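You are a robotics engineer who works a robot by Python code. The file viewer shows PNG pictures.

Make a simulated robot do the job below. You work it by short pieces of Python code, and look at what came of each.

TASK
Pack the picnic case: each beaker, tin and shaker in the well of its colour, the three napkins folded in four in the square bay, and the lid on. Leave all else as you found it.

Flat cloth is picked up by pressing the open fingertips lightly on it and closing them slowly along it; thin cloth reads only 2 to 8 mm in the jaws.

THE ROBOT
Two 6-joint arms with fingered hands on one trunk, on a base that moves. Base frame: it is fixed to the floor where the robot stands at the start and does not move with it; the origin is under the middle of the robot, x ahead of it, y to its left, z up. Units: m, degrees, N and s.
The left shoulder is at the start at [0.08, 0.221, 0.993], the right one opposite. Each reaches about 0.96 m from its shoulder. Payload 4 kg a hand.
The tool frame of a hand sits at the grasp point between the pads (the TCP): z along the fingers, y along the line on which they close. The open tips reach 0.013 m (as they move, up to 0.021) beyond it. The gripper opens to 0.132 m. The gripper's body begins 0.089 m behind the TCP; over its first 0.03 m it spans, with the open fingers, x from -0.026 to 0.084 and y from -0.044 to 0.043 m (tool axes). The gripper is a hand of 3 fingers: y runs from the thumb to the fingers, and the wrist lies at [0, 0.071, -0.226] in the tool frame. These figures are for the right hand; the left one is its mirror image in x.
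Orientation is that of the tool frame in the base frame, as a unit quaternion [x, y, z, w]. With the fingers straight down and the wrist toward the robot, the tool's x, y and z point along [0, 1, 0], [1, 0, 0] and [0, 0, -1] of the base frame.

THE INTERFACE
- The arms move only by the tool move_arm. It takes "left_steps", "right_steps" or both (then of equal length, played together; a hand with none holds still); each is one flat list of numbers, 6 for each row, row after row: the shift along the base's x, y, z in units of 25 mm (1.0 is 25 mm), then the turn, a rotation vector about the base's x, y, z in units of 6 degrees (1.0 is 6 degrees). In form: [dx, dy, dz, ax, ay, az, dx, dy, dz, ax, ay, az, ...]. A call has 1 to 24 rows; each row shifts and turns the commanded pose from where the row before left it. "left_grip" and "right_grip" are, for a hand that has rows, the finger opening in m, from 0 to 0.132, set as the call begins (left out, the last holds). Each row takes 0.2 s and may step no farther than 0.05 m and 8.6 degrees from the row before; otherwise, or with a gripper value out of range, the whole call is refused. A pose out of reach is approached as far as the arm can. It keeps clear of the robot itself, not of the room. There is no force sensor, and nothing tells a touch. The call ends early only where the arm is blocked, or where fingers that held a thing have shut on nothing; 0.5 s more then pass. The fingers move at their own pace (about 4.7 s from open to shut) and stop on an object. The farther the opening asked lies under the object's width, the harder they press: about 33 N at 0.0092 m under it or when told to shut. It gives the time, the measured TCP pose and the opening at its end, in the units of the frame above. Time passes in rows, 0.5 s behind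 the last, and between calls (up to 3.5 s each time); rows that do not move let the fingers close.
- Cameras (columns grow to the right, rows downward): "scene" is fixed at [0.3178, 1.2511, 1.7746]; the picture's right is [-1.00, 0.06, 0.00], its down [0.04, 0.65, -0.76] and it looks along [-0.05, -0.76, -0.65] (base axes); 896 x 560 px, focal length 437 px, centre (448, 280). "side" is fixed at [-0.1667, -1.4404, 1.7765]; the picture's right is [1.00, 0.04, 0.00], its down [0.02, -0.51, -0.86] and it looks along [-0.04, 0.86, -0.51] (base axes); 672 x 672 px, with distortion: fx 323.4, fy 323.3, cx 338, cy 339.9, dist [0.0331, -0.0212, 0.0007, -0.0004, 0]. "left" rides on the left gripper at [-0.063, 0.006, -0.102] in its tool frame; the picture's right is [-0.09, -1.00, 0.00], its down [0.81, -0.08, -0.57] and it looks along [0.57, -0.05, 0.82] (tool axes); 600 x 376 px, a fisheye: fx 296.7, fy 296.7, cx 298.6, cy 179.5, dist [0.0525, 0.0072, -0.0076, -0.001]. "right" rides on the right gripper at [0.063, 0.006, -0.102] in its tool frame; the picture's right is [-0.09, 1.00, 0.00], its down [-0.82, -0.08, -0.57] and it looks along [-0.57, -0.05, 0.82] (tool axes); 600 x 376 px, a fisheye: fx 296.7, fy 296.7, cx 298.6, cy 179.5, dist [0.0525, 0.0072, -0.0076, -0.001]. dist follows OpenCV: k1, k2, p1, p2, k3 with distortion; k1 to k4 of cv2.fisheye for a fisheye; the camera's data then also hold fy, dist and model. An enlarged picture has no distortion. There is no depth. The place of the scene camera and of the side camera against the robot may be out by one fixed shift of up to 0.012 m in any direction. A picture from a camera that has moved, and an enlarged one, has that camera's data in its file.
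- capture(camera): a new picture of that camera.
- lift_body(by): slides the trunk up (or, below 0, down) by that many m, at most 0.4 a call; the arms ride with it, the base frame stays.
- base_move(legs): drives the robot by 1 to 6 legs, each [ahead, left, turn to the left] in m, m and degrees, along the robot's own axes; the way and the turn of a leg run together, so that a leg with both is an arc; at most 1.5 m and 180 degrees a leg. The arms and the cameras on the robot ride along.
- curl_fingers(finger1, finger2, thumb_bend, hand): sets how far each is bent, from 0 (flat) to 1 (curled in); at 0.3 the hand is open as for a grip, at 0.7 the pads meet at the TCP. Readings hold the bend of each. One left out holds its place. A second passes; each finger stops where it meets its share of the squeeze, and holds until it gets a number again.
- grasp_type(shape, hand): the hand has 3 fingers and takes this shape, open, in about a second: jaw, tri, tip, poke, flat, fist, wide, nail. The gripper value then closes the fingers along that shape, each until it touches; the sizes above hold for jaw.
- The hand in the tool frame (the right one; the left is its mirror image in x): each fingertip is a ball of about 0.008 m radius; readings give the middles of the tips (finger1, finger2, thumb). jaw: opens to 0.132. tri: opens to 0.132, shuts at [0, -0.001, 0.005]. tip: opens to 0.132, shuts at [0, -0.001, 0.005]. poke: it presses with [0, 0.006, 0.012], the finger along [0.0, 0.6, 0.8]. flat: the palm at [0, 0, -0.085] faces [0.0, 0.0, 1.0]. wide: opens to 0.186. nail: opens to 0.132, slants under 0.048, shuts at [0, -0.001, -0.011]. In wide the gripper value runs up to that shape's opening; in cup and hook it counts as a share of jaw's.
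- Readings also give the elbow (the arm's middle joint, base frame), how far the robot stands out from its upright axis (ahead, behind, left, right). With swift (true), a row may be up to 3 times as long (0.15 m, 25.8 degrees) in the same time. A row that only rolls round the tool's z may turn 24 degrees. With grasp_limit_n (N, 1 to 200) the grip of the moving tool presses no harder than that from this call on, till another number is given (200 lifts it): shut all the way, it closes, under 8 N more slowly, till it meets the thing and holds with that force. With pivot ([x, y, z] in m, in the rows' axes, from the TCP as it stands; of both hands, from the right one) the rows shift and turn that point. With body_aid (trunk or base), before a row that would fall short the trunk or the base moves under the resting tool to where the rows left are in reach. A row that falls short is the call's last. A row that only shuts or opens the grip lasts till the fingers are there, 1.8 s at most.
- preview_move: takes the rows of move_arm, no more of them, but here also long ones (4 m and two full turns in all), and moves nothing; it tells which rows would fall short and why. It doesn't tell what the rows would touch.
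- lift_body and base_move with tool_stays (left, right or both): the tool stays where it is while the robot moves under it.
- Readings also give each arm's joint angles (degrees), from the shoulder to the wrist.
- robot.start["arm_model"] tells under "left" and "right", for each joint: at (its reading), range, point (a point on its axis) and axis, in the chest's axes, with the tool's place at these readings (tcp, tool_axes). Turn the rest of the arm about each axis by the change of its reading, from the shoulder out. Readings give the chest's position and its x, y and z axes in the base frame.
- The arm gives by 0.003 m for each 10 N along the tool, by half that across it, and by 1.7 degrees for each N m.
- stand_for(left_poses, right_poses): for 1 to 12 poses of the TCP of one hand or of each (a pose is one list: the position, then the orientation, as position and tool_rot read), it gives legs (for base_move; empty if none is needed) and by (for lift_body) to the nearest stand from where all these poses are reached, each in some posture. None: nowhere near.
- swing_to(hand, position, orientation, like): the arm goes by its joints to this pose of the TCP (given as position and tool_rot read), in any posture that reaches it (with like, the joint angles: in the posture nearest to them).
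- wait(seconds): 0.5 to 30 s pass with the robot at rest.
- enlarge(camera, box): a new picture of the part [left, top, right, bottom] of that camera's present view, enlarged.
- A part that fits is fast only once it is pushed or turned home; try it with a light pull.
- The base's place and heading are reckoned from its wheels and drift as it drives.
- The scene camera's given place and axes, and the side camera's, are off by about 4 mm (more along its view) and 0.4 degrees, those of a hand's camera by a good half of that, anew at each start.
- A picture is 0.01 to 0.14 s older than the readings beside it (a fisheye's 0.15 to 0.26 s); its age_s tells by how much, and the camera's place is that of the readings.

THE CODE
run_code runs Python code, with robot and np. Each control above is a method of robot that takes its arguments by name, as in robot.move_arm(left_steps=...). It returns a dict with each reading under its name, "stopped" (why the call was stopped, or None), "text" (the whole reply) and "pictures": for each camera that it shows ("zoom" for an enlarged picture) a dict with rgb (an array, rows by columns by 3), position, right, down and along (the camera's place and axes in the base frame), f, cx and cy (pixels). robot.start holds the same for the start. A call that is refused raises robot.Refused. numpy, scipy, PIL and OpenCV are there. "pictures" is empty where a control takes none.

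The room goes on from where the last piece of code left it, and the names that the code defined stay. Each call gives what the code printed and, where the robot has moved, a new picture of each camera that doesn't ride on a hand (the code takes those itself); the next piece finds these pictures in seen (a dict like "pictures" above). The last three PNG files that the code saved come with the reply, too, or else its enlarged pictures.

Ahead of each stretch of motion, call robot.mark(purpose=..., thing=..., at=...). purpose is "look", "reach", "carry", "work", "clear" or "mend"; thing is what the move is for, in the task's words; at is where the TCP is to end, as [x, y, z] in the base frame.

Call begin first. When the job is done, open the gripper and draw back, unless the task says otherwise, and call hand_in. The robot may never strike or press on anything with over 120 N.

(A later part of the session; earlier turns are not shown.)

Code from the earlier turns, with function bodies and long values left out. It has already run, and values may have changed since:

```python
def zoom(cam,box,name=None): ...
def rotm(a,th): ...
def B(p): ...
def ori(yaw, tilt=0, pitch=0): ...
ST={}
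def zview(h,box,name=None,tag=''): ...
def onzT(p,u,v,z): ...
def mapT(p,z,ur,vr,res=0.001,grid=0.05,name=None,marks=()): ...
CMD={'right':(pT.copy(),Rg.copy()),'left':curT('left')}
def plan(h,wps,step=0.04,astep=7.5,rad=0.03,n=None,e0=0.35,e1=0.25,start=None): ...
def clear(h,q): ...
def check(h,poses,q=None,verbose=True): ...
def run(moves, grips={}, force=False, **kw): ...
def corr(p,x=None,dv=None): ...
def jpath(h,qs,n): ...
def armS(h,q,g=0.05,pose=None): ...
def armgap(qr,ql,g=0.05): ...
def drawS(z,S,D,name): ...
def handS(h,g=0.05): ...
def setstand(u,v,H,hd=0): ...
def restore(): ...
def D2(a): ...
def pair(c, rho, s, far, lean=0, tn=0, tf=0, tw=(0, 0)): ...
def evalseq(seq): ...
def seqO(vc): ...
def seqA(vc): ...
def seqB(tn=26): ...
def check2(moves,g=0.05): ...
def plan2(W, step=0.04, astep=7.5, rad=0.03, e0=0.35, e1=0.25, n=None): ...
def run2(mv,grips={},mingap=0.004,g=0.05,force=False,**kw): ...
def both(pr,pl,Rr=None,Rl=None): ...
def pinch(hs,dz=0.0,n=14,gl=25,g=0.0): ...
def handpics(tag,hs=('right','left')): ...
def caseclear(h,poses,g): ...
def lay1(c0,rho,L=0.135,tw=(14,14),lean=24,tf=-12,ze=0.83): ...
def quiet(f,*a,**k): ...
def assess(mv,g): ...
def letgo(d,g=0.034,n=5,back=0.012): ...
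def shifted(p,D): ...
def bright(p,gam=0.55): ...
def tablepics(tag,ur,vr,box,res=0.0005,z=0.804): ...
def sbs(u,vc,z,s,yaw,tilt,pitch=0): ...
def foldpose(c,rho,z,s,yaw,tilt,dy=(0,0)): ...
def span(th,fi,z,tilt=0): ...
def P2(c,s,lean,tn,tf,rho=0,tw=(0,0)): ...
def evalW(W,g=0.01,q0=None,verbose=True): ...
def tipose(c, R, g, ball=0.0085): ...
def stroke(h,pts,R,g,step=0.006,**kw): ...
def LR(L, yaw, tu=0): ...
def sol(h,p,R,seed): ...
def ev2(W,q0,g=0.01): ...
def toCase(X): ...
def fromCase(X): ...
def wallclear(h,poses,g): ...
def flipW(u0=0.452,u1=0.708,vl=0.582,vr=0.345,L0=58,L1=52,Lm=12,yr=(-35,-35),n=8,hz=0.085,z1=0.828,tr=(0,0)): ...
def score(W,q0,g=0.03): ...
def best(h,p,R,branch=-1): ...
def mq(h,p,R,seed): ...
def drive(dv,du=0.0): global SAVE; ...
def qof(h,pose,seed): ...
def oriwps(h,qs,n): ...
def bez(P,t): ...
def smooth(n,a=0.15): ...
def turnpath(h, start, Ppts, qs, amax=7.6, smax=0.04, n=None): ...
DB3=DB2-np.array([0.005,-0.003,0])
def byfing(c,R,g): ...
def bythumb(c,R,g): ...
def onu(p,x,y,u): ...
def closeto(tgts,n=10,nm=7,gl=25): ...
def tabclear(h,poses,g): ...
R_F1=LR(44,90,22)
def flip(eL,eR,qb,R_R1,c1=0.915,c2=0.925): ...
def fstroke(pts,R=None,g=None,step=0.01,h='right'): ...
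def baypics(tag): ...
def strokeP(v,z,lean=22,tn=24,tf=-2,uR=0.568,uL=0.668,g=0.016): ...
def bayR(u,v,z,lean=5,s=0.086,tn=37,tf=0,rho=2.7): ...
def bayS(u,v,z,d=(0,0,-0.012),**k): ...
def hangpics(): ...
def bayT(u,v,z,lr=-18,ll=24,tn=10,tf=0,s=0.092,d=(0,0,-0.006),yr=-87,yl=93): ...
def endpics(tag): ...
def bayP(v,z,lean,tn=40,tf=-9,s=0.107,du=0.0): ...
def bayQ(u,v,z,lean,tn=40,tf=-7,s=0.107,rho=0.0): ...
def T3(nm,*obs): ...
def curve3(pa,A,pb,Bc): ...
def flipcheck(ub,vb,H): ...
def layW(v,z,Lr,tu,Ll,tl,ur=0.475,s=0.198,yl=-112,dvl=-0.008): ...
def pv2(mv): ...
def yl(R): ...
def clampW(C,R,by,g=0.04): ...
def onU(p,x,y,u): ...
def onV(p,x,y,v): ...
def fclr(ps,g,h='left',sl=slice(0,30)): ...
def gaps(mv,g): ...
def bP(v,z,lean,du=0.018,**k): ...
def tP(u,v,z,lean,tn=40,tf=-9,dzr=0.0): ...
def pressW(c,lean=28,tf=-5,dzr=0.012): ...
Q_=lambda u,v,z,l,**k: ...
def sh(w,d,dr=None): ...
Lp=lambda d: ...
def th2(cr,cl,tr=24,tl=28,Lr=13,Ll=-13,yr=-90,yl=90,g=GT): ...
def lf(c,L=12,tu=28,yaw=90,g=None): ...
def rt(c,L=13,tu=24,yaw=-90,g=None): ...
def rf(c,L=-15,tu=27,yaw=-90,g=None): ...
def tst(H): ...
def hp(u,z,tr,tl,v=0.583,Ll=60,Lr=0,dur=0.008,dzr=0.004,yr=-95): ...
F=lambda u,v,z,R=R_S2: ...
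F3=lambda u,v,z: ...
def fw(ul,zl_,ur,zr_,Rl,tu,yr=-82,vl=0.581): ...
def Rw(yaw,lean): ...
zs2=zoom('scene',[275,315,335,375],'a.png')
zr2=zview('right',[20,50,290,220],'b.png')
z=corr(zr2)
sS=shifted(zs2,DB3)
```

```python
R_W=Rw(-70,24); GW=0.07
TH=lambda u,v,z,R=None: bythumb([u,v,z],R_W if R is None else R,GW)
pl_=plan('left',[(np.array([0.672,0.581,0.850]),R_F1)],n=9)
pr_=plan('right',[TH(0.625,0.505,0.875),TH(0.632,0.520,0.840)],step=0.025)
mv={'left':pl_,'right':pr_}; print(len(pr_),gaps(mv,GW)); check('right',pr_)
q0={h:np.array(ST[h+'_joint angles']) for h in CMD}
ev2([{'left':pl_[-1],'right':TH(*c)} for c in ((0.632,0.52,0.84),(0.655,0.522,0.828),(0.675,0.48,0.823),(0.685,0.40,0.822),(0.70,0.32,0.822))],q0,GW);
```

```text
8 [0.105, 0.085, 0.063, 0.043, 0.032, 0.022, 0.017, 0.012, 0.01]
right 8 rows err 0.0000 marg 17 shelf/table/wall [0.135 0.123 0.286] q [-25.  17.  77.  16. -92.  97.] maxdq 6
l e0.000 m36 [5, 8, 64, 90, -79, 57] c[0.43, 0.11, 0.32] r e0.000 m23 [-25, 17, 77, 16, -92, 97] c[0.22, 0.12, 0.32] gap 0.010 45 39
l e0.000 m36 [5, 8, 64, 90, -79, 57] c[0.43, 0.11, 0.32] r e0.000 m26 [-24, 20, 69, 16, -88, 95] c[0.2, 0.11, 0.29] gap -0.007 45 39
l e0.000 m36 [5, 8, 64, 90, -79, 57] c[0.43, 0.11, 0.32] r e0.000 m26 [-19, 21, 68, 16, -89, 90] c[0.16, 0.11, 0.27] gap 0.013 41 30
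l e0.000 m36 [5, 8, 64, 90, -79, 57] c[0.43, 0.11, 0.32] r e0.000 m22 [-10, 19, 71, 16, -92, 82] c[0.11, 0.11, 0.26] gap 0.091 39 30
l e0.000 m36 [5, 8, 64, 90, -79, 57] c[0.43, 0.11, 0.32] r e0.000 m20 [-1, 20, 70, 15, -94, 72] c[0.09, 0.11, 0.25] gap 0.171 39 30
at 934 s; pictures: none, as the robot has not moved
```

```python
ql=qof('left',pl_[-1],ST['left_joint angles'])
for yaw in (-80,-60,-45,-30):
  for lean in (10,18,28):
    for g in (0.07,):
        R=Rw(yaw,lean); out=[]
        for c in ((0.632,0.508,0.835),(0.660,0.508,0.826),(0.68,0.47,0.823),(0.70,0.33,0.822)):
            m,q=mq('right',*bythumb(c,R,g),[-20,20,0,70,16,-90,90]); out.append((m,round(float(armgap(q,ql,g)[0]),3),round(float(clear('right',q)[0]),2)))
        print(yaw,lean,g,out)
```

```text
-80 10 0.07 [(26, 0.021, 0.16), (29, 0.0, 0.14), (28, 0.031, 0.1), (21, 0.172, 0.08)]
-80 18 0.07 [(26, 0.018, 0.19), (29, -0.003, 0.17), (28, 0.024, 0.13), (22, 0.165, 0.09)]
-80 28 0.07 [(25, 0.008, 0.23), (28, -0.008, 0.21), (28, 0.017, 0.17), (24, 0.155, 0.1)]
-60 10 0.07 [(18, 0.027, 0.13), (21, 0.007, 0.11), (20, 0.033, 0.07), (14, 0.174, 0.04)]
-60 18 0.07 [(19, 0.025, 0.17), (22, 0.006, 0.15), (22, 0.028, 0.11), (16, 0.168, 0.06)]
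-60 28 0.07 [(21, 0.015, 0.23), (24, -0.001, 0.21), (24, 0.023, 0.17), (20, 0.158, 0.09)]
-45 10 0.07 [(12, 0.032, 0.12), (16, 0.013, 0.1), (16, 0.038, 0.06), (11, 0.177, 0.01)]
-45 18 0.07 [(15, 0.024, 0.17), (18, 0.012, 0.15), (17, 0.034, 0.11), (13, 0.172, 0.05)]
-45 28 0.07 [(18, 0.01, 0.23), (21, 0.005, 0.21), (21, 0.031, 0.17), (17, 0.158, 0.09)]
-30 10 0.07 [(8, 0.022, 0.13), (12, 0.017, 0.11), (12, 0.043, 0.07), (8, 0.172, -0.01)]
-30 18 0.07 [(10, 0.012, 0.17), (14, 0.018, 0.15), (14, 0.041, 0.11), (10, 0.16, 0.03)]
-30 28 0.07 [(15, 0.004, 0.23), (18, 0.01, 0.21), (18, 0.036, 0.17), (15, 0.144, 0.09)]
at 934 s; pictures: none, as the robot has not moved
```

```python
R_W=Rw(-50,18); GW=0.06
pl_=plan('left',[(np.array([0.664,0.583,0.860]),R_F1)],n=9)
pr_=plan('right',[TH(0.615,0.485,0.875),TH(0.618,0.500,0.838)],step=0.025,n=10)
mv={'left':pl_,'right':pr_}; print(len(pr_),gaps(mv,GW)); ok=pv2({'left':pl_+[pl_[-1]],'right':pr_})
if ok:
    robot.mark(purpose='mend',thing='teal napkin',at=B(pr_[-1][0]).tolist())
    run2(mv,{'right':GW},g=GW)
    zr=zview('right',[60,20,420,280],'a.png'); zt=zoom('scene',[270,295,350,385],'b.png'); zd=zoom('side',[470,315,515,350],'c.png')
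```

```text
10 [0.115, 0.103, 0.089, 0.077, 0.067, 0.062, 0.056, 0.038, 0.029, 0.023]
PV: ['every row is in reach']
right 10 rows err 0.0001 marg 9 shelf/table/wall [0.132 0.12  0.285] q [ -21.   15.   79.   21. -100.   75.] maxdq 4
left 10 rows err 0.0001 marg 36 shelf/table/wall [0.431 0.095 0.305] q [  5.   6.  68.  89. -79.  59.] maxdq 2
arm gap 0.023 at row 9 (np.int64(51), np.int64(38))
left 10 rows err 0.0001 marg 36 shelf/table/wall [0.431 0.095 0.305] q [  5.   6.  68.  89. -79.  59.] maxdq 2
right 10 rows err 0.0001 marg 9 shelf/table/wall [0.132 0.12  0.285] q [ -21.   15.   79.   21. -100.   75.] maxdq 4
  left at [0.6644 0.5825 0.8596] off [ 0.4 -0.5 -0.4] 0.4 deg gap 0.0 H 1.4602
  right at [0.6415 0.4733 0.8534] off [ 0.8  0.4 -0.3] 0.2 deg gap 0.0596 H 1.4602
at 937 s; pictures: scene, side, a.png, b.png, c.png
```

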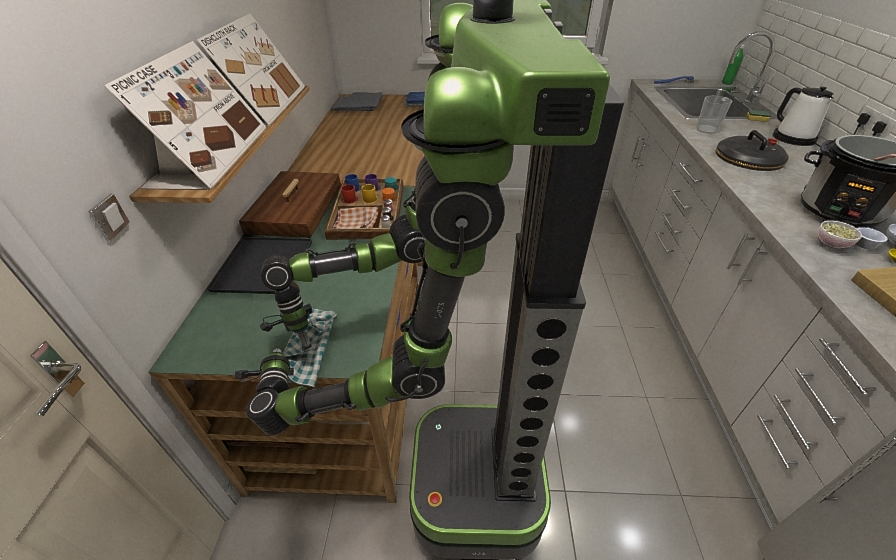

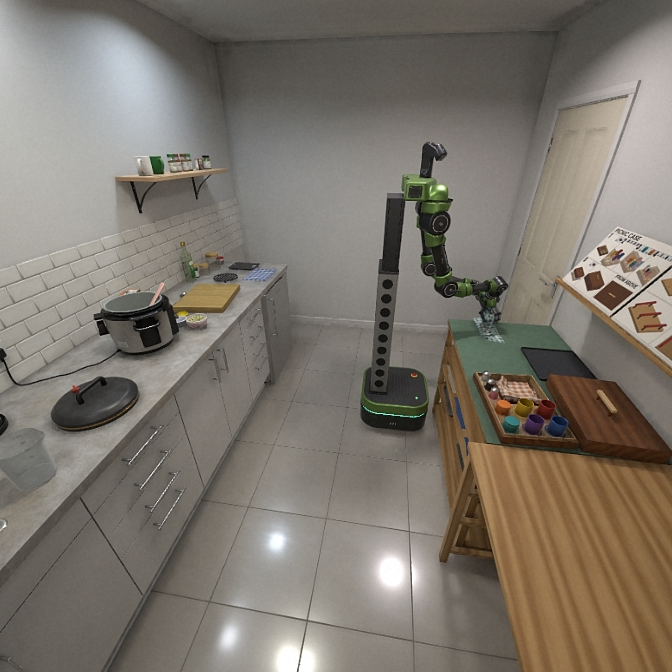

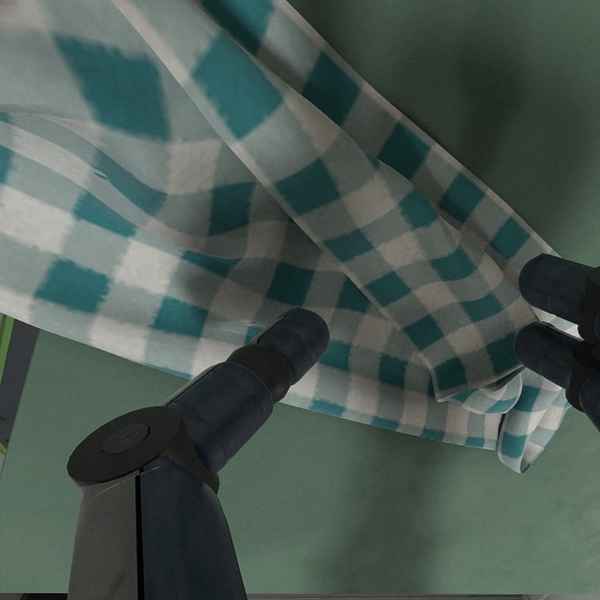

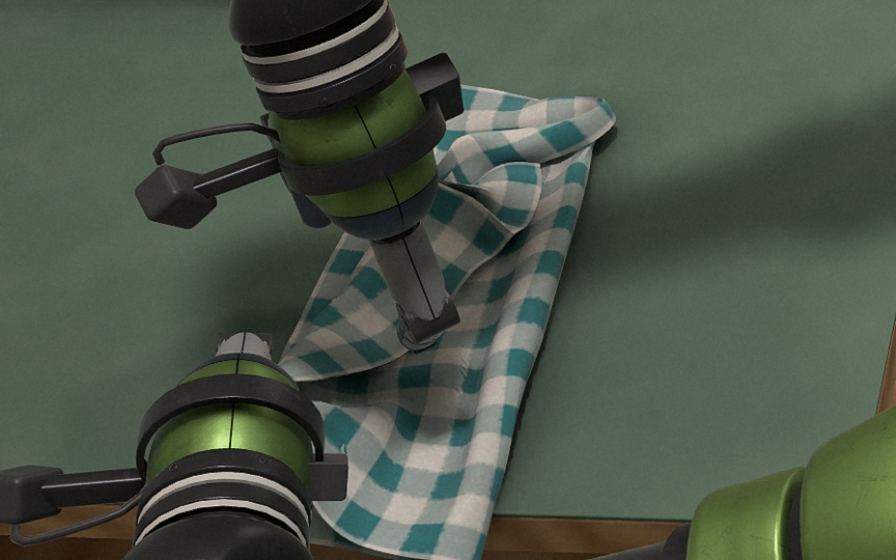

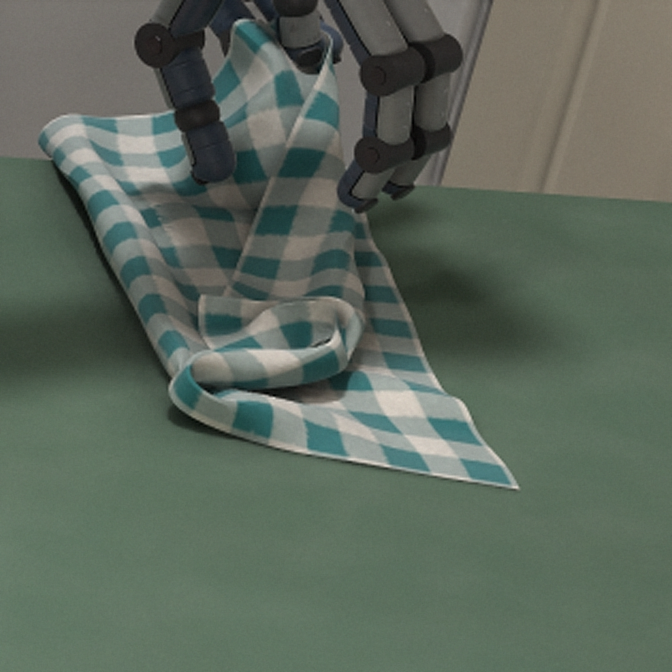

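```python
z=corr(zr); sS=shifted(zt,DB3)
for b in ((215,125),(288,205),(335,255)):
    for a in ((322,378),(378,365)): T3('hem %s %s'%(b,a),(sS,*a),(z,*b))
for b in ((215,125),(288,205),(335,255)):
    for a in ((290,155),(258,220),(243,268)): T3('side %s %s'%(b,a),(zd,*a),(z,*b))
```

```text
hem (215, 125) (322, 378) [0.6576 0.5377 0.8509] [0.0081, 0.0081]
hem (215, 125) (378, 365) [0.6474 0.5321 0.8462] [0.0196, 0.0196]
hem (288, 205) (322, 378) [0.6562 0.5231 0.8393] [0.0008, 0.0008]
hem (288, 205) (378, 365) [0.6462 0.5145 0.828 ] [0.01, 0.01]
hem (335, 255) (322, 378) [0.6546 0.5123 0.8361] [0.0088, 0.0088]
hem (335, 255) (378, 365) [0.6446 0.4996 0.8185] [0.0009, 0.0009]
side (215, 125) (290, 155) [0.6668 0.5421 0.8276] [0.0048, 0.0048]
side (215, 125) (258, 220) [0.6628 0.5451 0.7935] [0.0037, 0.0037]
side (215, 125) (243, 268) [0.6614 0.5466 0.7691] [0.0046, 0.0046]
side (288, 205) (290, 155) [0.6596 0.5207 0.8377] [0.0045, 0.0045]
side (288, 205) (258, 220) [0.6537 0.5177 0.8069] [0.0035, 0.0035]
side (288, 205) (243, 268) [0.651  0.515  0.7849] [0.0043, 0.0043]
side (335, 255) (290, 155) [0.6548 0.5058 0.8448] [0.0042, 0.0042]
side (335, 255) (258, 220) [0.6476 0.4987 0.8162] [0.0031, 0.0031]
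side (335, 255) (243, 268) [0.644  0.4932 0.7958] [0.0038, 0.0038]
at 937 s; pictures: none, as the robot has not moved
```

```python
pr_=plan('right',[TH(0.634,0.512,0.826),TH(0.660,0.513,0.8205),TH(0.678,0.485,0.822),TH(0.684,0.435,0.824,Rw(-56,18))],step=0.012,rad=0.01)
mv={'right':pr_}; print(len(pr_),gaps(mv,GW),tabclear('right',pr_,GW)); ok=pv2(mv)
```

```text
14 [0.021, 0.02, 0.012, 0.006, 0.005, 0.008, 0.014, 0.022, 0.032, 0.042, 0.051, 0.059, 0.064, 0.067] [0.024, 0.02, 0.015, 0.012, 0.01, 0.01, 0.01, 0.011, 0.011, 0.012, 0.012, 0.012, 0.013, 0.013]
PV: ['every row is in reach']
at 937 s; pictures: scene, side
```

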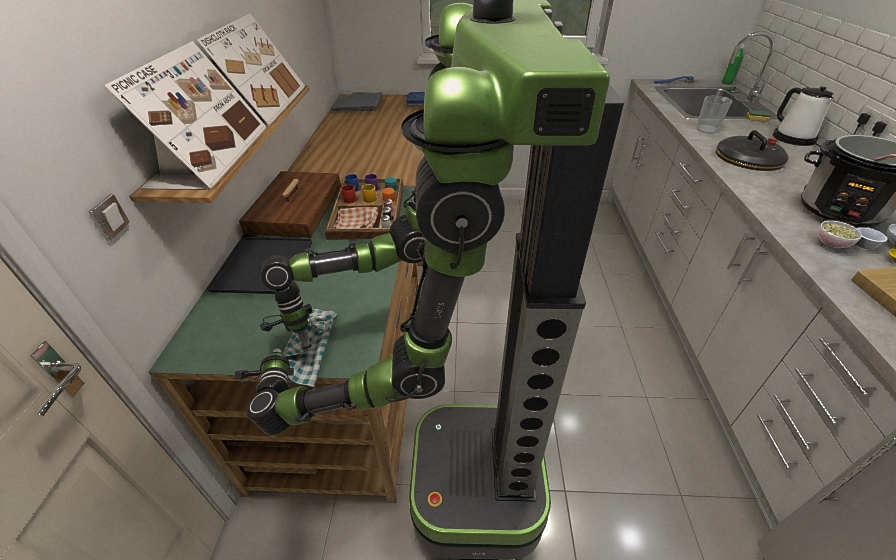

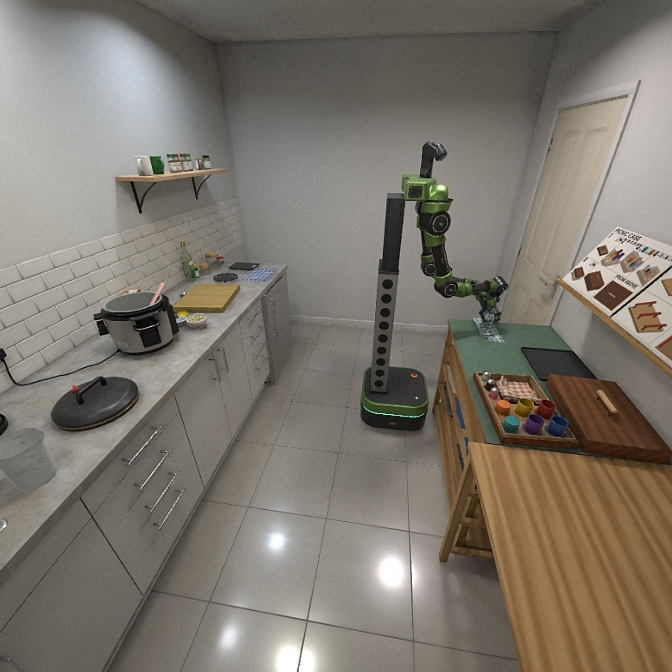

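```python
pr_=plan('right',[TH(0.634,0.510,0.825),TH(0.659,0.510,0.8195),TH(0.678,0.483,0.822),TH(0.684,0.435,0.824,Rw(-56,18))],step=0.012,rad=0.01)
mv={'right':pr_}; print(min(gaps(mv,GW)))
run2(mv,g=GW)
zr=zview('right',[60,20,420,280],'a.png'); zt=zoom('scene',[270,295,350,385],'b.png'); zd=zoom('side',[470,315,515,350],'c.png')
```

```text
0.007
right 13 rows err 0.0001 marg 16 shelf/table/wall [0.092 0.102 0.265] q [-11.  22.  66.  21. -96.  70.] maxdq 4
arm gap 0.007 at row 3 (np.int64(45), np.int64(37))
right 13 rows err 0.0001 marg 16 shelf/table/wall [0.092 0.102 0.265] q [-11.  22.  66.  21. -96.  70.] maxdq 4
  right at [0.7045 0.4067 0.8391] off [ 0.7  1.  -0.6] 0.3 deg gap 0.0596 H 1.4602
at 940 s; pictures: scene, side, a.png, b.png, c.png
```

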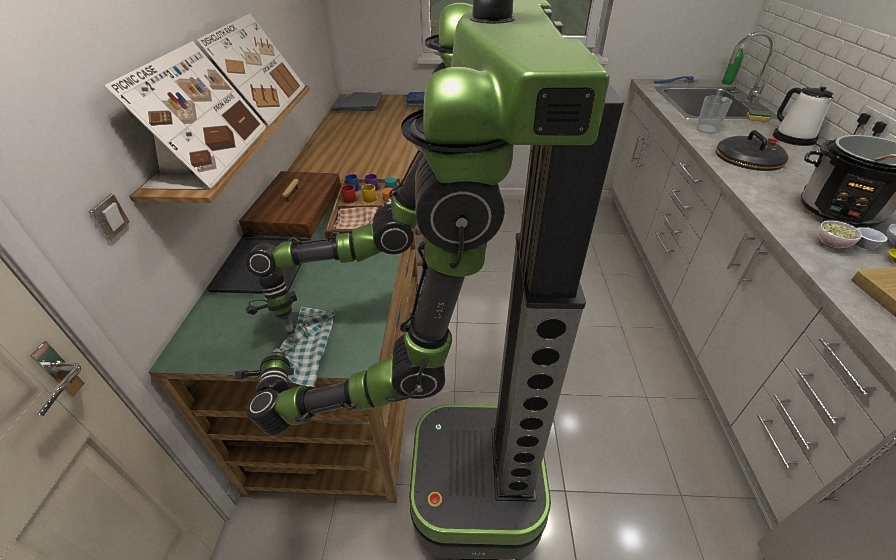

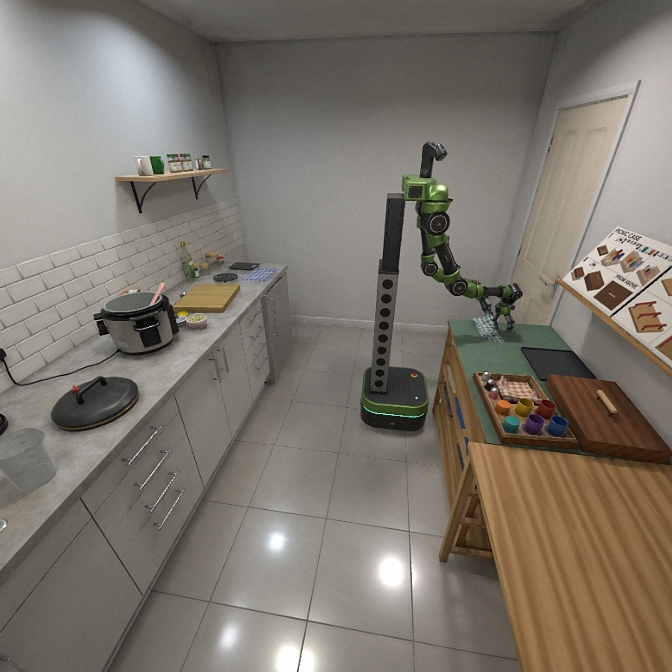

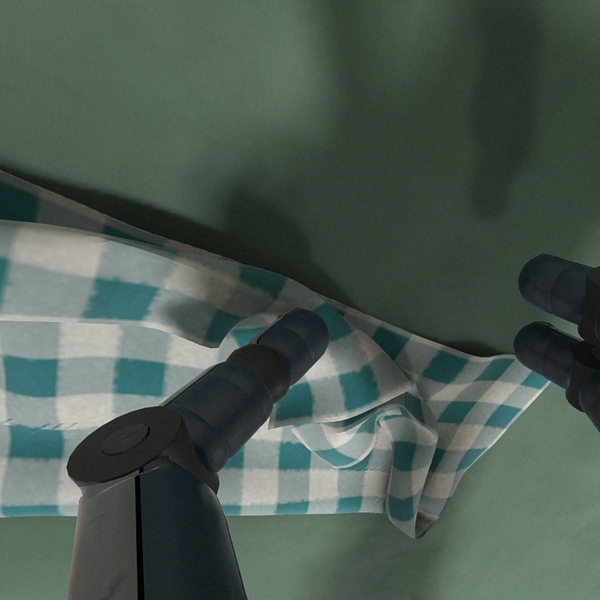

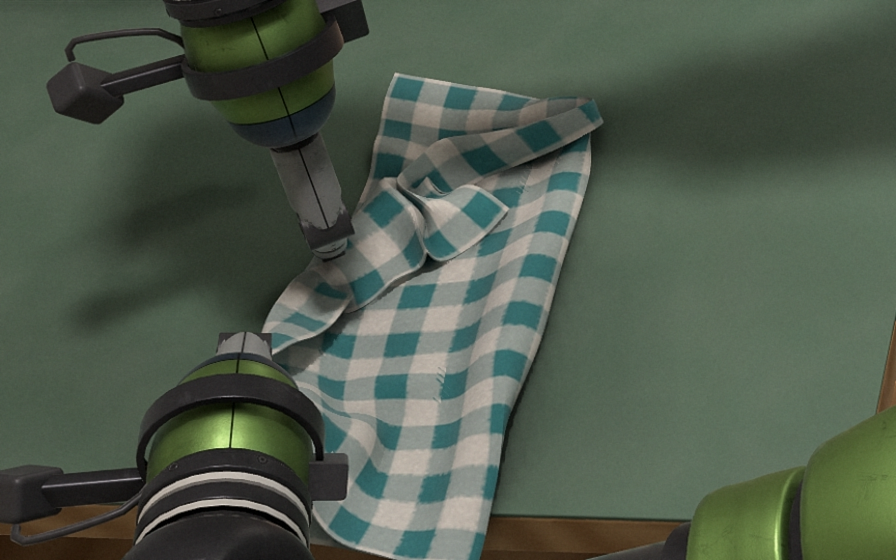

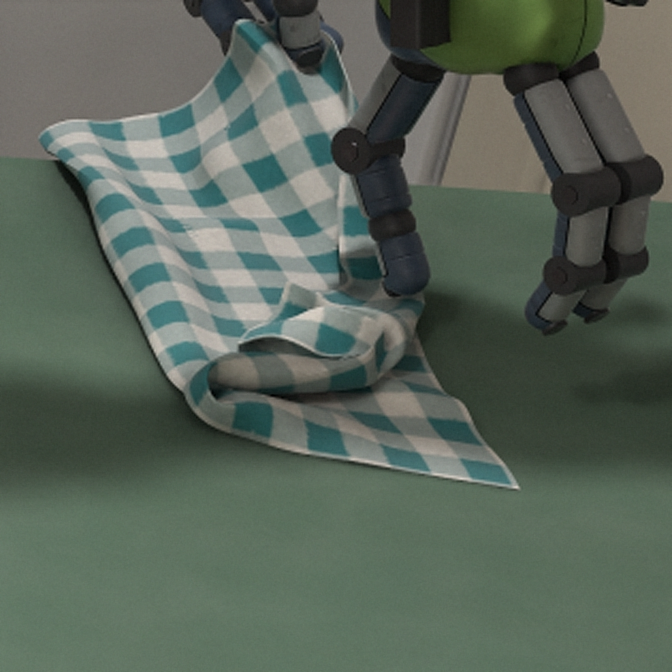

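```python
zr=zview('right',[200,120,340,260],'a.png'); zt=zoom('scene',[295,302,335,338],'b.png'); zd=zoom('side',[480,330,502,346],'c.png')
```

```text
at 940 s; pictures: a.png, b.png, c.png
```

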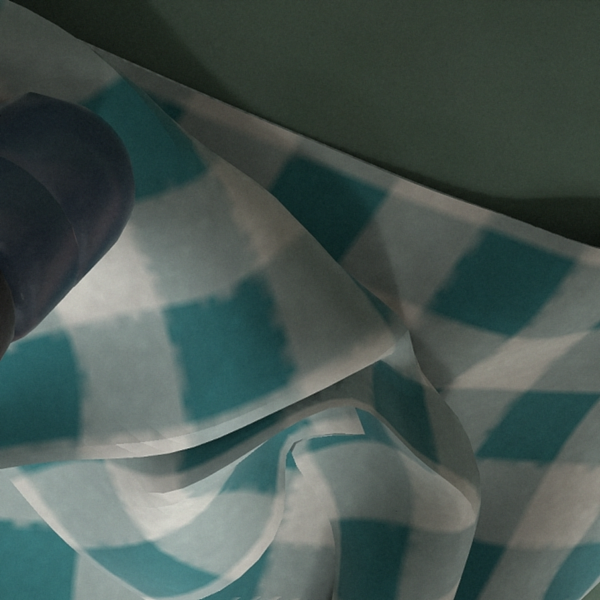

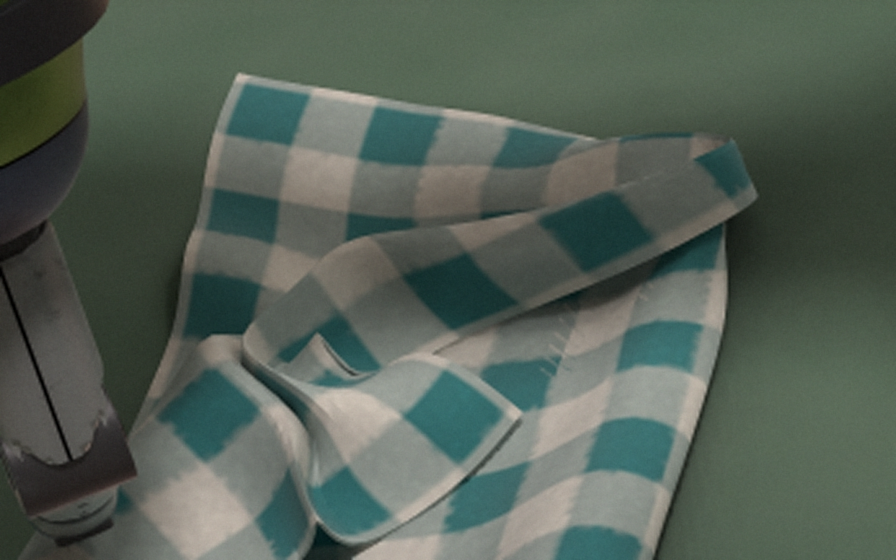

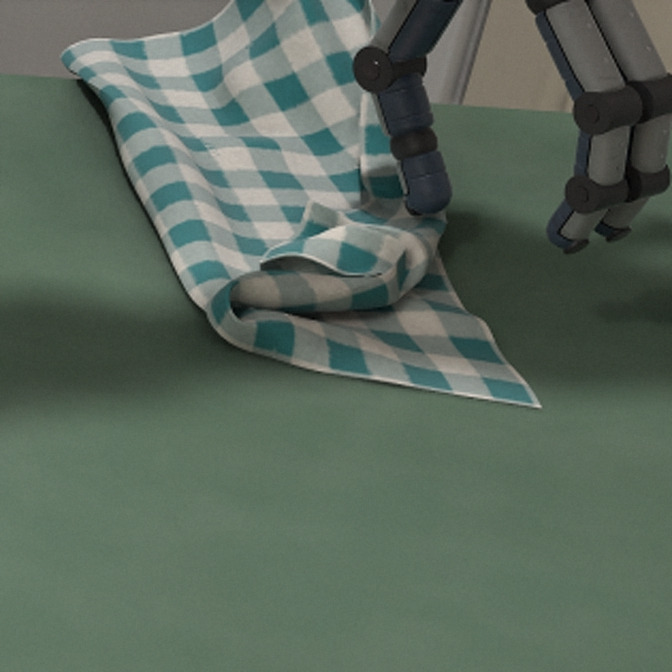

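```python
pl_=plan('left',[(np.array([0.682,0.579,0.838]),R_F1),(np.array([0.6855,0.577,0.8225]),R_F1)],step=0.012,rad=0.008)
pr_=plan('right',[TH(0.684,0.435,0.85,Rw(-60,16)),(np.array([0.665,0.42,0.895]),LR(12,-88,6))],step=0.02,n=len(pl_)+2)
mv={'left':pl_,'right':pr_}; print(tabclear('left',pl_,0.0),gaps(mv,GW)); ok=pv2({'left':pl_+[pl_[-1]]*2,'right':pr_})
robot.mark(purpose='work',thing='teal napkin',at=B(pl_[-1][0]).tolist())
run2(mv,g=GW,force=True)
zl=zview('left',[200,70,460,350],'a.png'); zr=zview('right',[0,20,300,260],'b.png'); zd=zoom('side',[470,315,515,350],'c.png')
```

```text
[0.035, 0.027, 0.018, 0.01, 0.005, 0.001] [0.065, 0.066, 0.064, 0.063, 0.064, 0.065, 0.065, 0.065]
PV: ['every row is in reach']
right 8 rows err 0.0000 marg 16 shelf/table/wall [0.088 0.114 0.264] q [-12.  12.  89.  26. -90. 101.] maxdq 6
left 8 rows err 0.0001 marg 36 shelf/table/wall [0.431 0.085 0.303] q [  4.  13.  52.  91. -78.  49.] maxdq 4
arm gap 0.063 at row 3 (np.int64(39), np.int64(34))
left 8 rows err 0.0001 marg 36 shelf/table/wall [0.431 0.085 0.303] q [  4.  13.  52.  91. -78.  49.] maxdq 4
right 8 rows err 0.0000 marg 16 shelf/table/wall [0.088 0.114 0.264] q [-12.  12.  89.  26. -90. 101.] maxdq 6
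  left at [0.6853 0.5766 0.822 ] off [-0.2 -0.4 -0.5] 0.4 deg gap 0.0 H 1.4602
  right at [0.6654 0.4201 0.8943] off [ 0.4  0.1 -0.7] 0.4 deg gap 0.0596 H 1.4602
at 942 s; pictures: scene, side, a.png, b.png, c.png
```

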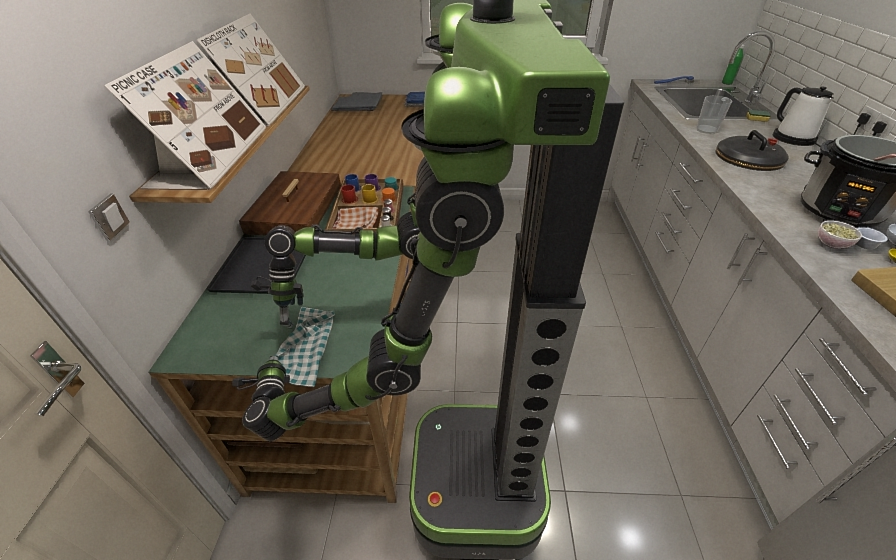

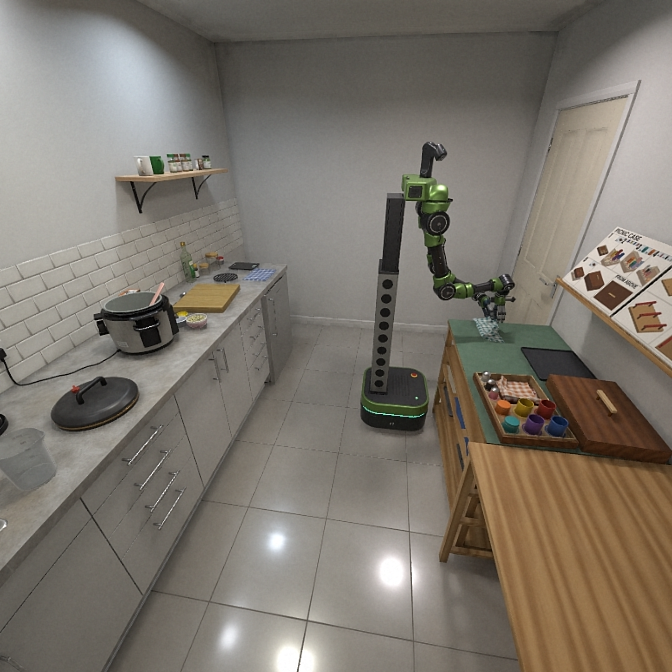

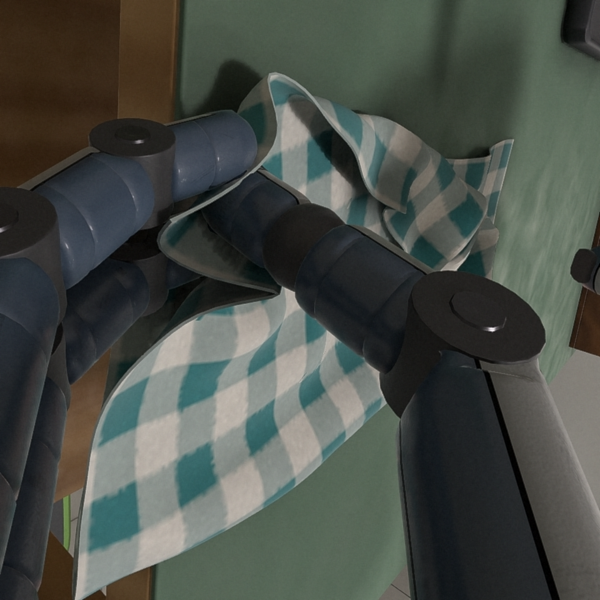

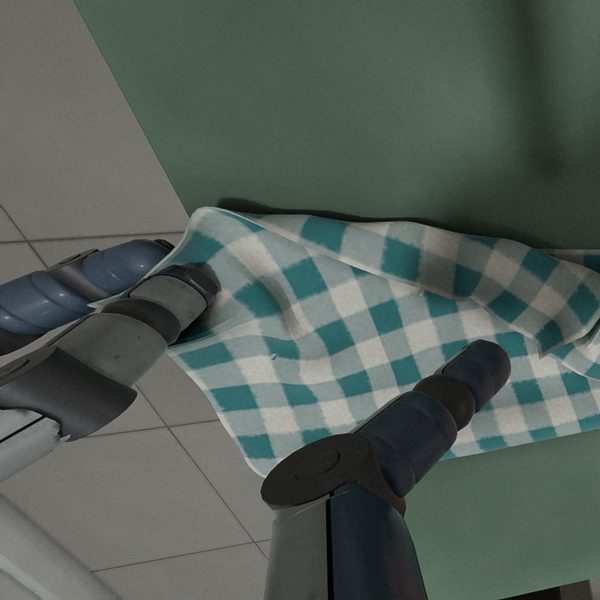

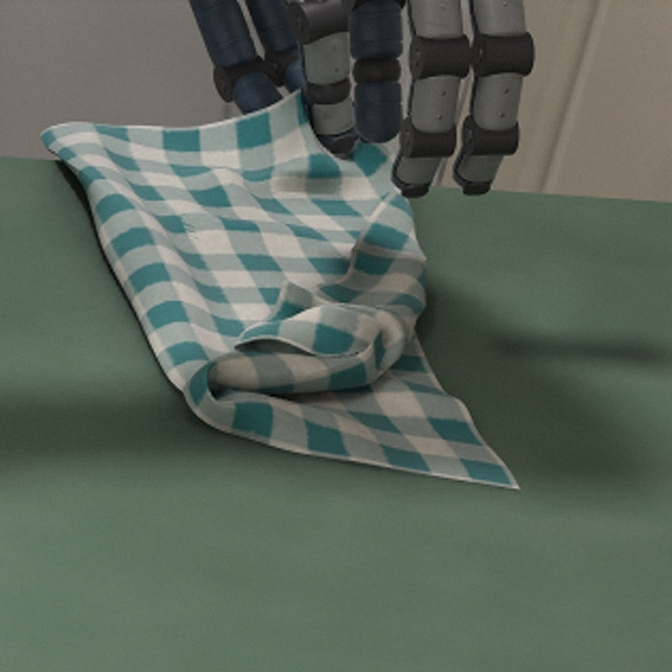

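```python
p0,R0=CMD['left']
pl_=[(p0+[0,0.001*i,0.0015*i],R0) for i in range(1,4)]
pl_+=plan('left',[(np.array([0.678,0.612,0.832]),R_F1)],n=6,start=pl_[-1])
print(tabclear('left',pl_,0.02),tabclear('left',pl_,0.05)); ok=pv2({'left':pl_})
robot.mark(purpose='clear',thing='teal napkin',at=B(pl_[-1][0]).tolist())
run({'left':pl_},{'left':0.05},force=True)
zl=zview('left',[230,50,490,330],'a.png'); zr=zview('right',[0,20,300,260],'b.png'); zt=zoom('scene',[265,295,350,395],'c.png')
```

```text
[0.004, 0.005, 0.007, 0.012, 0.019, 0.025, 0.03, 0.035, 0.038] [0.014, 0.015, 0.016, 0.021, 0.028, 0.034, 0.04, 0.042, 0.043]
PV: ['every row is in reach']
left 9 rows err 0.0001 marg 32 shelf/table/wall [0.438 0.087 0.303] q [  9.  11.  56.  89. -83.  52.] maxdq 1
  left at [0.6781 0.6115 0.831 ] off [ 0.1 -0.5 -1. ] 0.4 deg gap 0.0504 H 1.4602
at 944 s; pictures: scene, side, a.png, b.png, c.png
```

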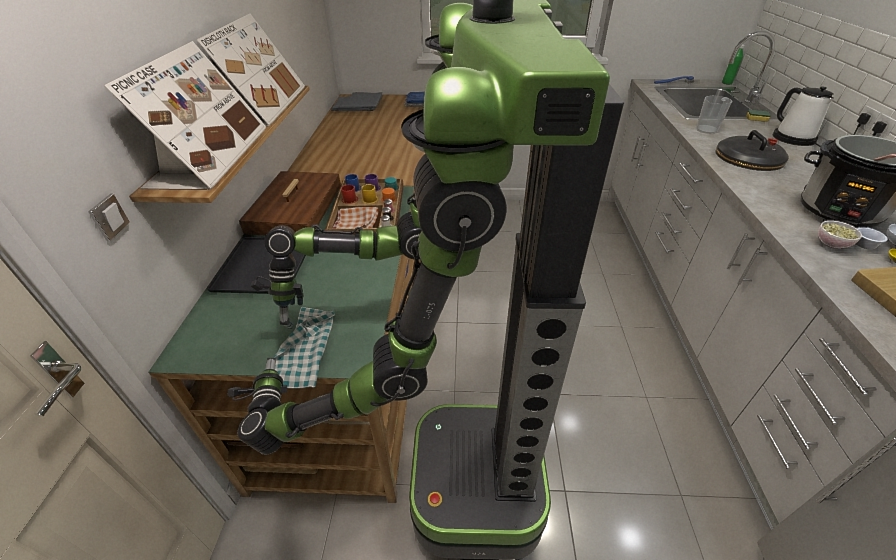

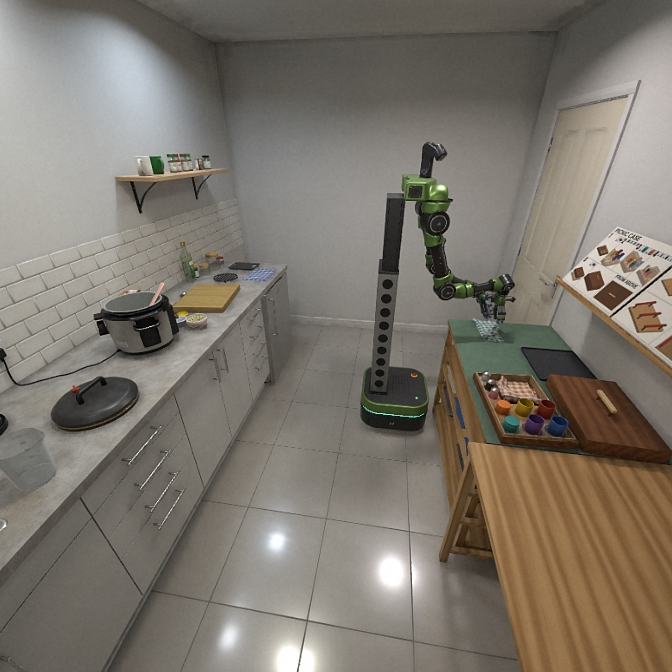

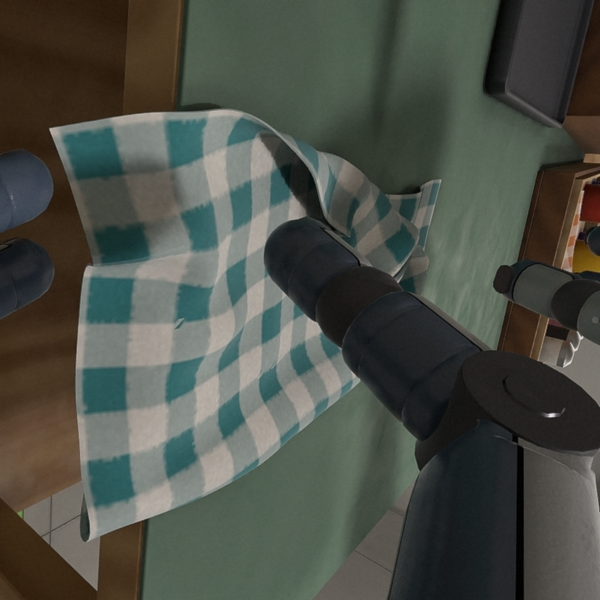

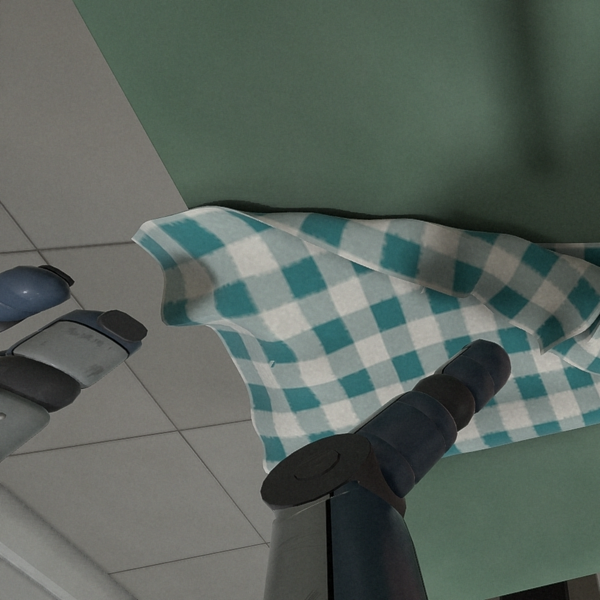

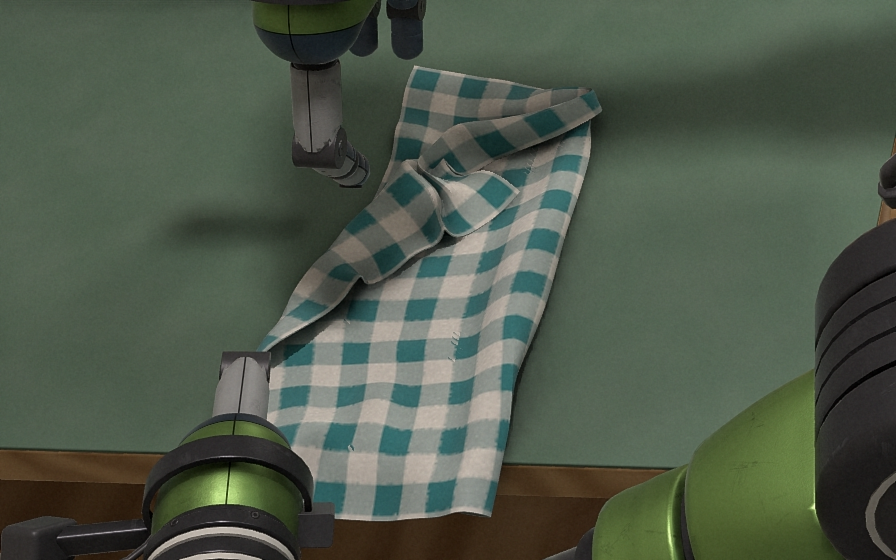

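```python
zL=corr(zl); zR=corr(zr); sS=shifted(zt,DB3)
T3('top corner',(zL,50,128),(zR,133,238)); T3('pleat',(zL,86,268),(zR,162,322)); T3('fold end',(zL,85,540),(sS,491,515)); T3('hem rise',(zL,215,110),(zR,205,206))
print('edge',onzT(zL,178,108,0.80).round(4),onzT(zL,147,520,0.80).round(4))
mapT(zL,0.804,(0.55,0.74),(0.44,0.64),res=0.0003,grid=0.01,name='a.png'); mapT(sS,0.806,(0.55,0.74),(0.28,0.62),res=0.0004,grid=0.02,name='b.png');
zl2=zview('left',[240,80,340,180],'c.png')
```

```text
top corner [0.7063 0.6086 0.7828] [0.0024, 0.0024]
pleat [0.67   0.6064 0.7988] [0.004, 0.004]
fold end [0.5738 0.5989 0.8018] [0.003, 0.003]
hem rise [0.7168 0.5612 0.8044] [0.0025, 0.0025]
edge [0.7134 0.5739 0.8   ] [0.5657 0.5715 0.8   ]
at 944 s; pictures: a.png, b.png, c.png
```

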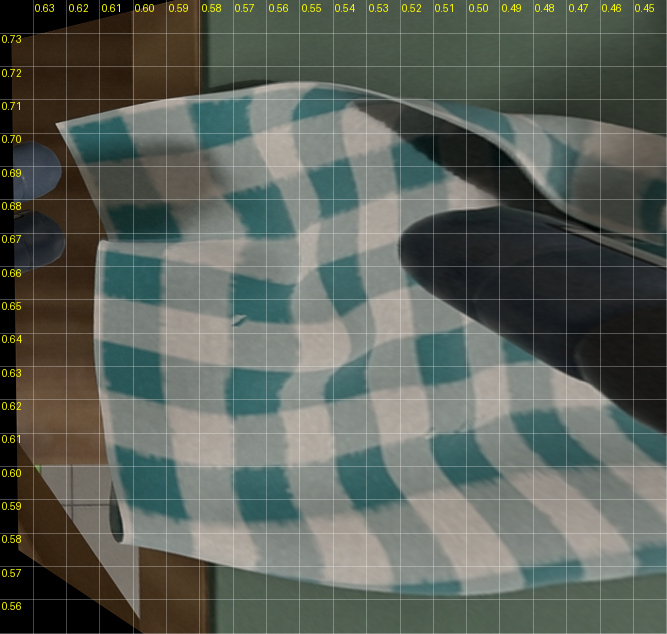

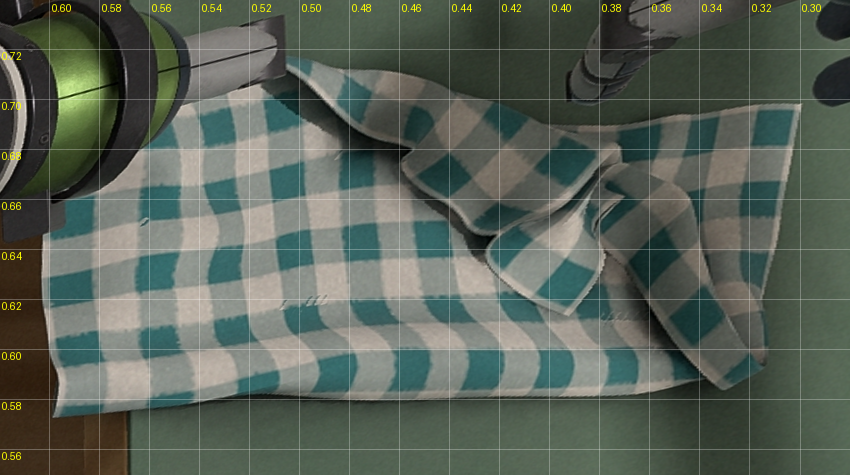

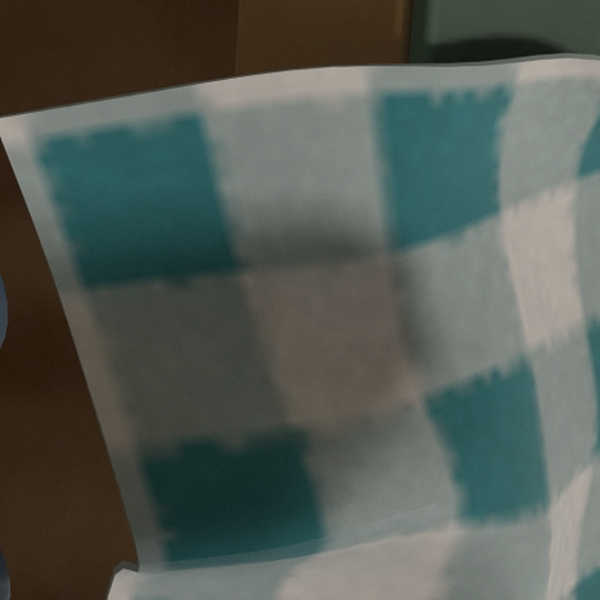

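```python
Z2=0.8086
R_S4=LR(-16,-90,3); F4=lambda u,v,z: byfing([u,v,z],R_S4,0.03)
p1=plan('right',[F4(0.630,0.500,0.86),F4(0.625,0.520,0.83),F4(0.624,0.521,Z2)],step=0.02,rad=0.012)
p2=plan('right',[F4(0.599,0.505,Z2)],step=0.007,start=p1[-1])
p3=plan('right',[F4(0.601,0.503,0.83),F4(0.635,0.48,0.858)],step=0.02,start=p2[-1],rad=0.01)
pr_=p1+p2+p3
pl_=plan('left',[(np.array([0.678,0.635,0.826]),R_F1)],n=6)
mv={'right':pr_,'left':pl_}; print(len(pr_),gaps(mv,0.05)); check('right',pr_); ok=pv2({'right':pr_[:24],'left':(pl_+[pl_[-1]]*24)[:len(pr_[:24])]})
```

```text
24 [0.094, 0.089, 0.08, 0.07, 0.061, 0.053, 0.042, 0.035, 0.033, 0.033, 0.034, 0.036, 0.041, 0.048, 0.054, 0.058, 0.061, 0.063, 0.063, 0.061, 0.059, 0.059, 0.06, 0.062]
right 24 rows err 0.0001 marg 25 shelf/table/wall [0.159 0.087 0.292] q [ -9.   8.  84.  55. -80.  96.] maxdq 5
PV: ['every row is in reach']
at 944 s; pictures: scene, side
```

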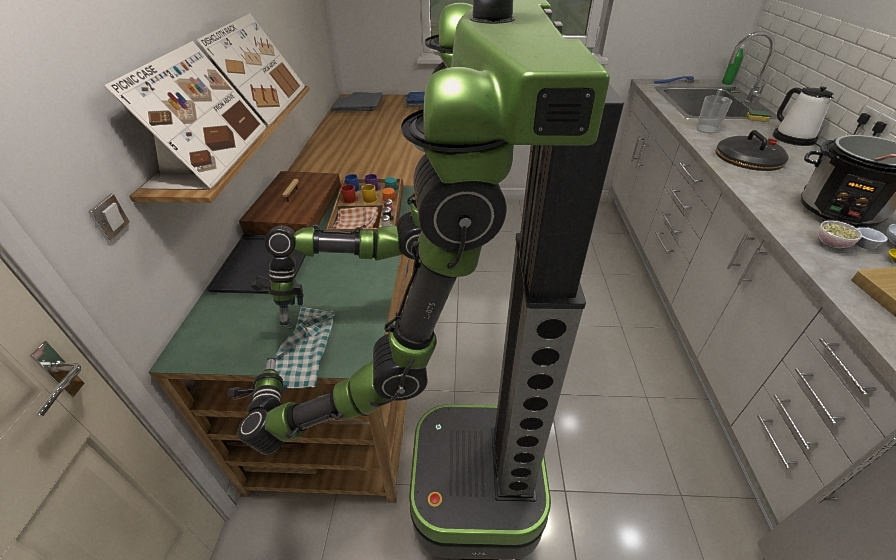

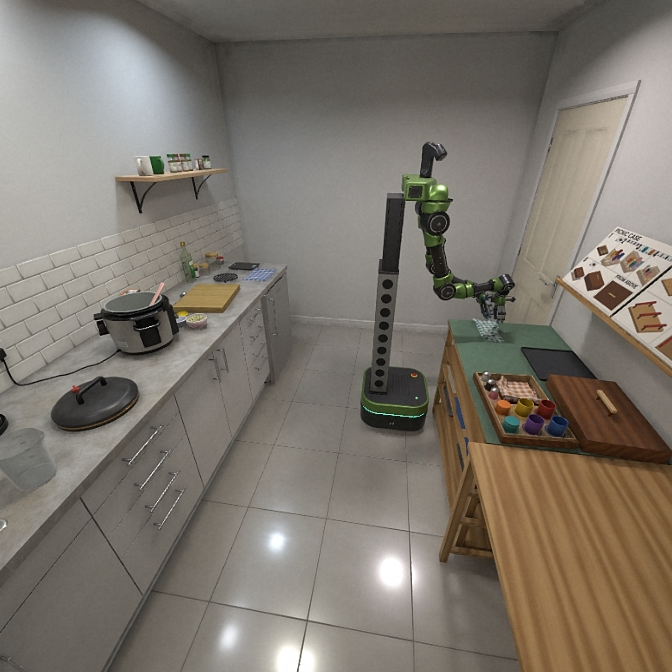

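```python
robot.mark(purpose='work',thing='teal napkin',at=B(p2[-1][0]).tolist())
mv={'right':p1+p2,'left':pl_}
run2(mv,{'right':0.03},g=0.05,force=True)
zl=zview('left',[260,50,520,330],'a.png'); zr=zview('right',[60,0,400,260],'b.png'); zt=zoom('scene',[265,295,350,395],'c.png')
```

```text
right 18 rows err 0.0001 marg 25 shelf/table/wall [0.159 0.087 0.292] q [-14.   4.  80.  56. -72.  92.] maxdq 5
left 18 rows err 0.0000 marg 29 shelf/table/wall [0.465 0.118 0.31 ] q [ 12.  13.  53.  88. -86.  50.] maxdq 1
arm gap 0.033 at row 8 (np.int64(37), np.int64(37))
right 18 rows err 0.0001 marg 25 shelf/table/wall [0.159 0.087 0.292] q [-14.   4.  80.  56. -72.  92.] maxdq 5
left 18 rows err 0.0000 marg 29 shelf/table/wall [0.465 0.118 0.31 ] q [ 12.  13.  53.  88. -86.  50.] maxdq 1
  right at [0.5996 0.5273 0.8209] off [0.8 1.  1. ] 0.2 deg gap 0.0308 H 1.4602
  left at [0.6778 0.6344 0.8255] off [-0.2 -0.6 -0.5] 0.3 deg gap 0.0504 H 1.4602
at 948 s; pictures: scene, side, a.png, b.png, c.png
```

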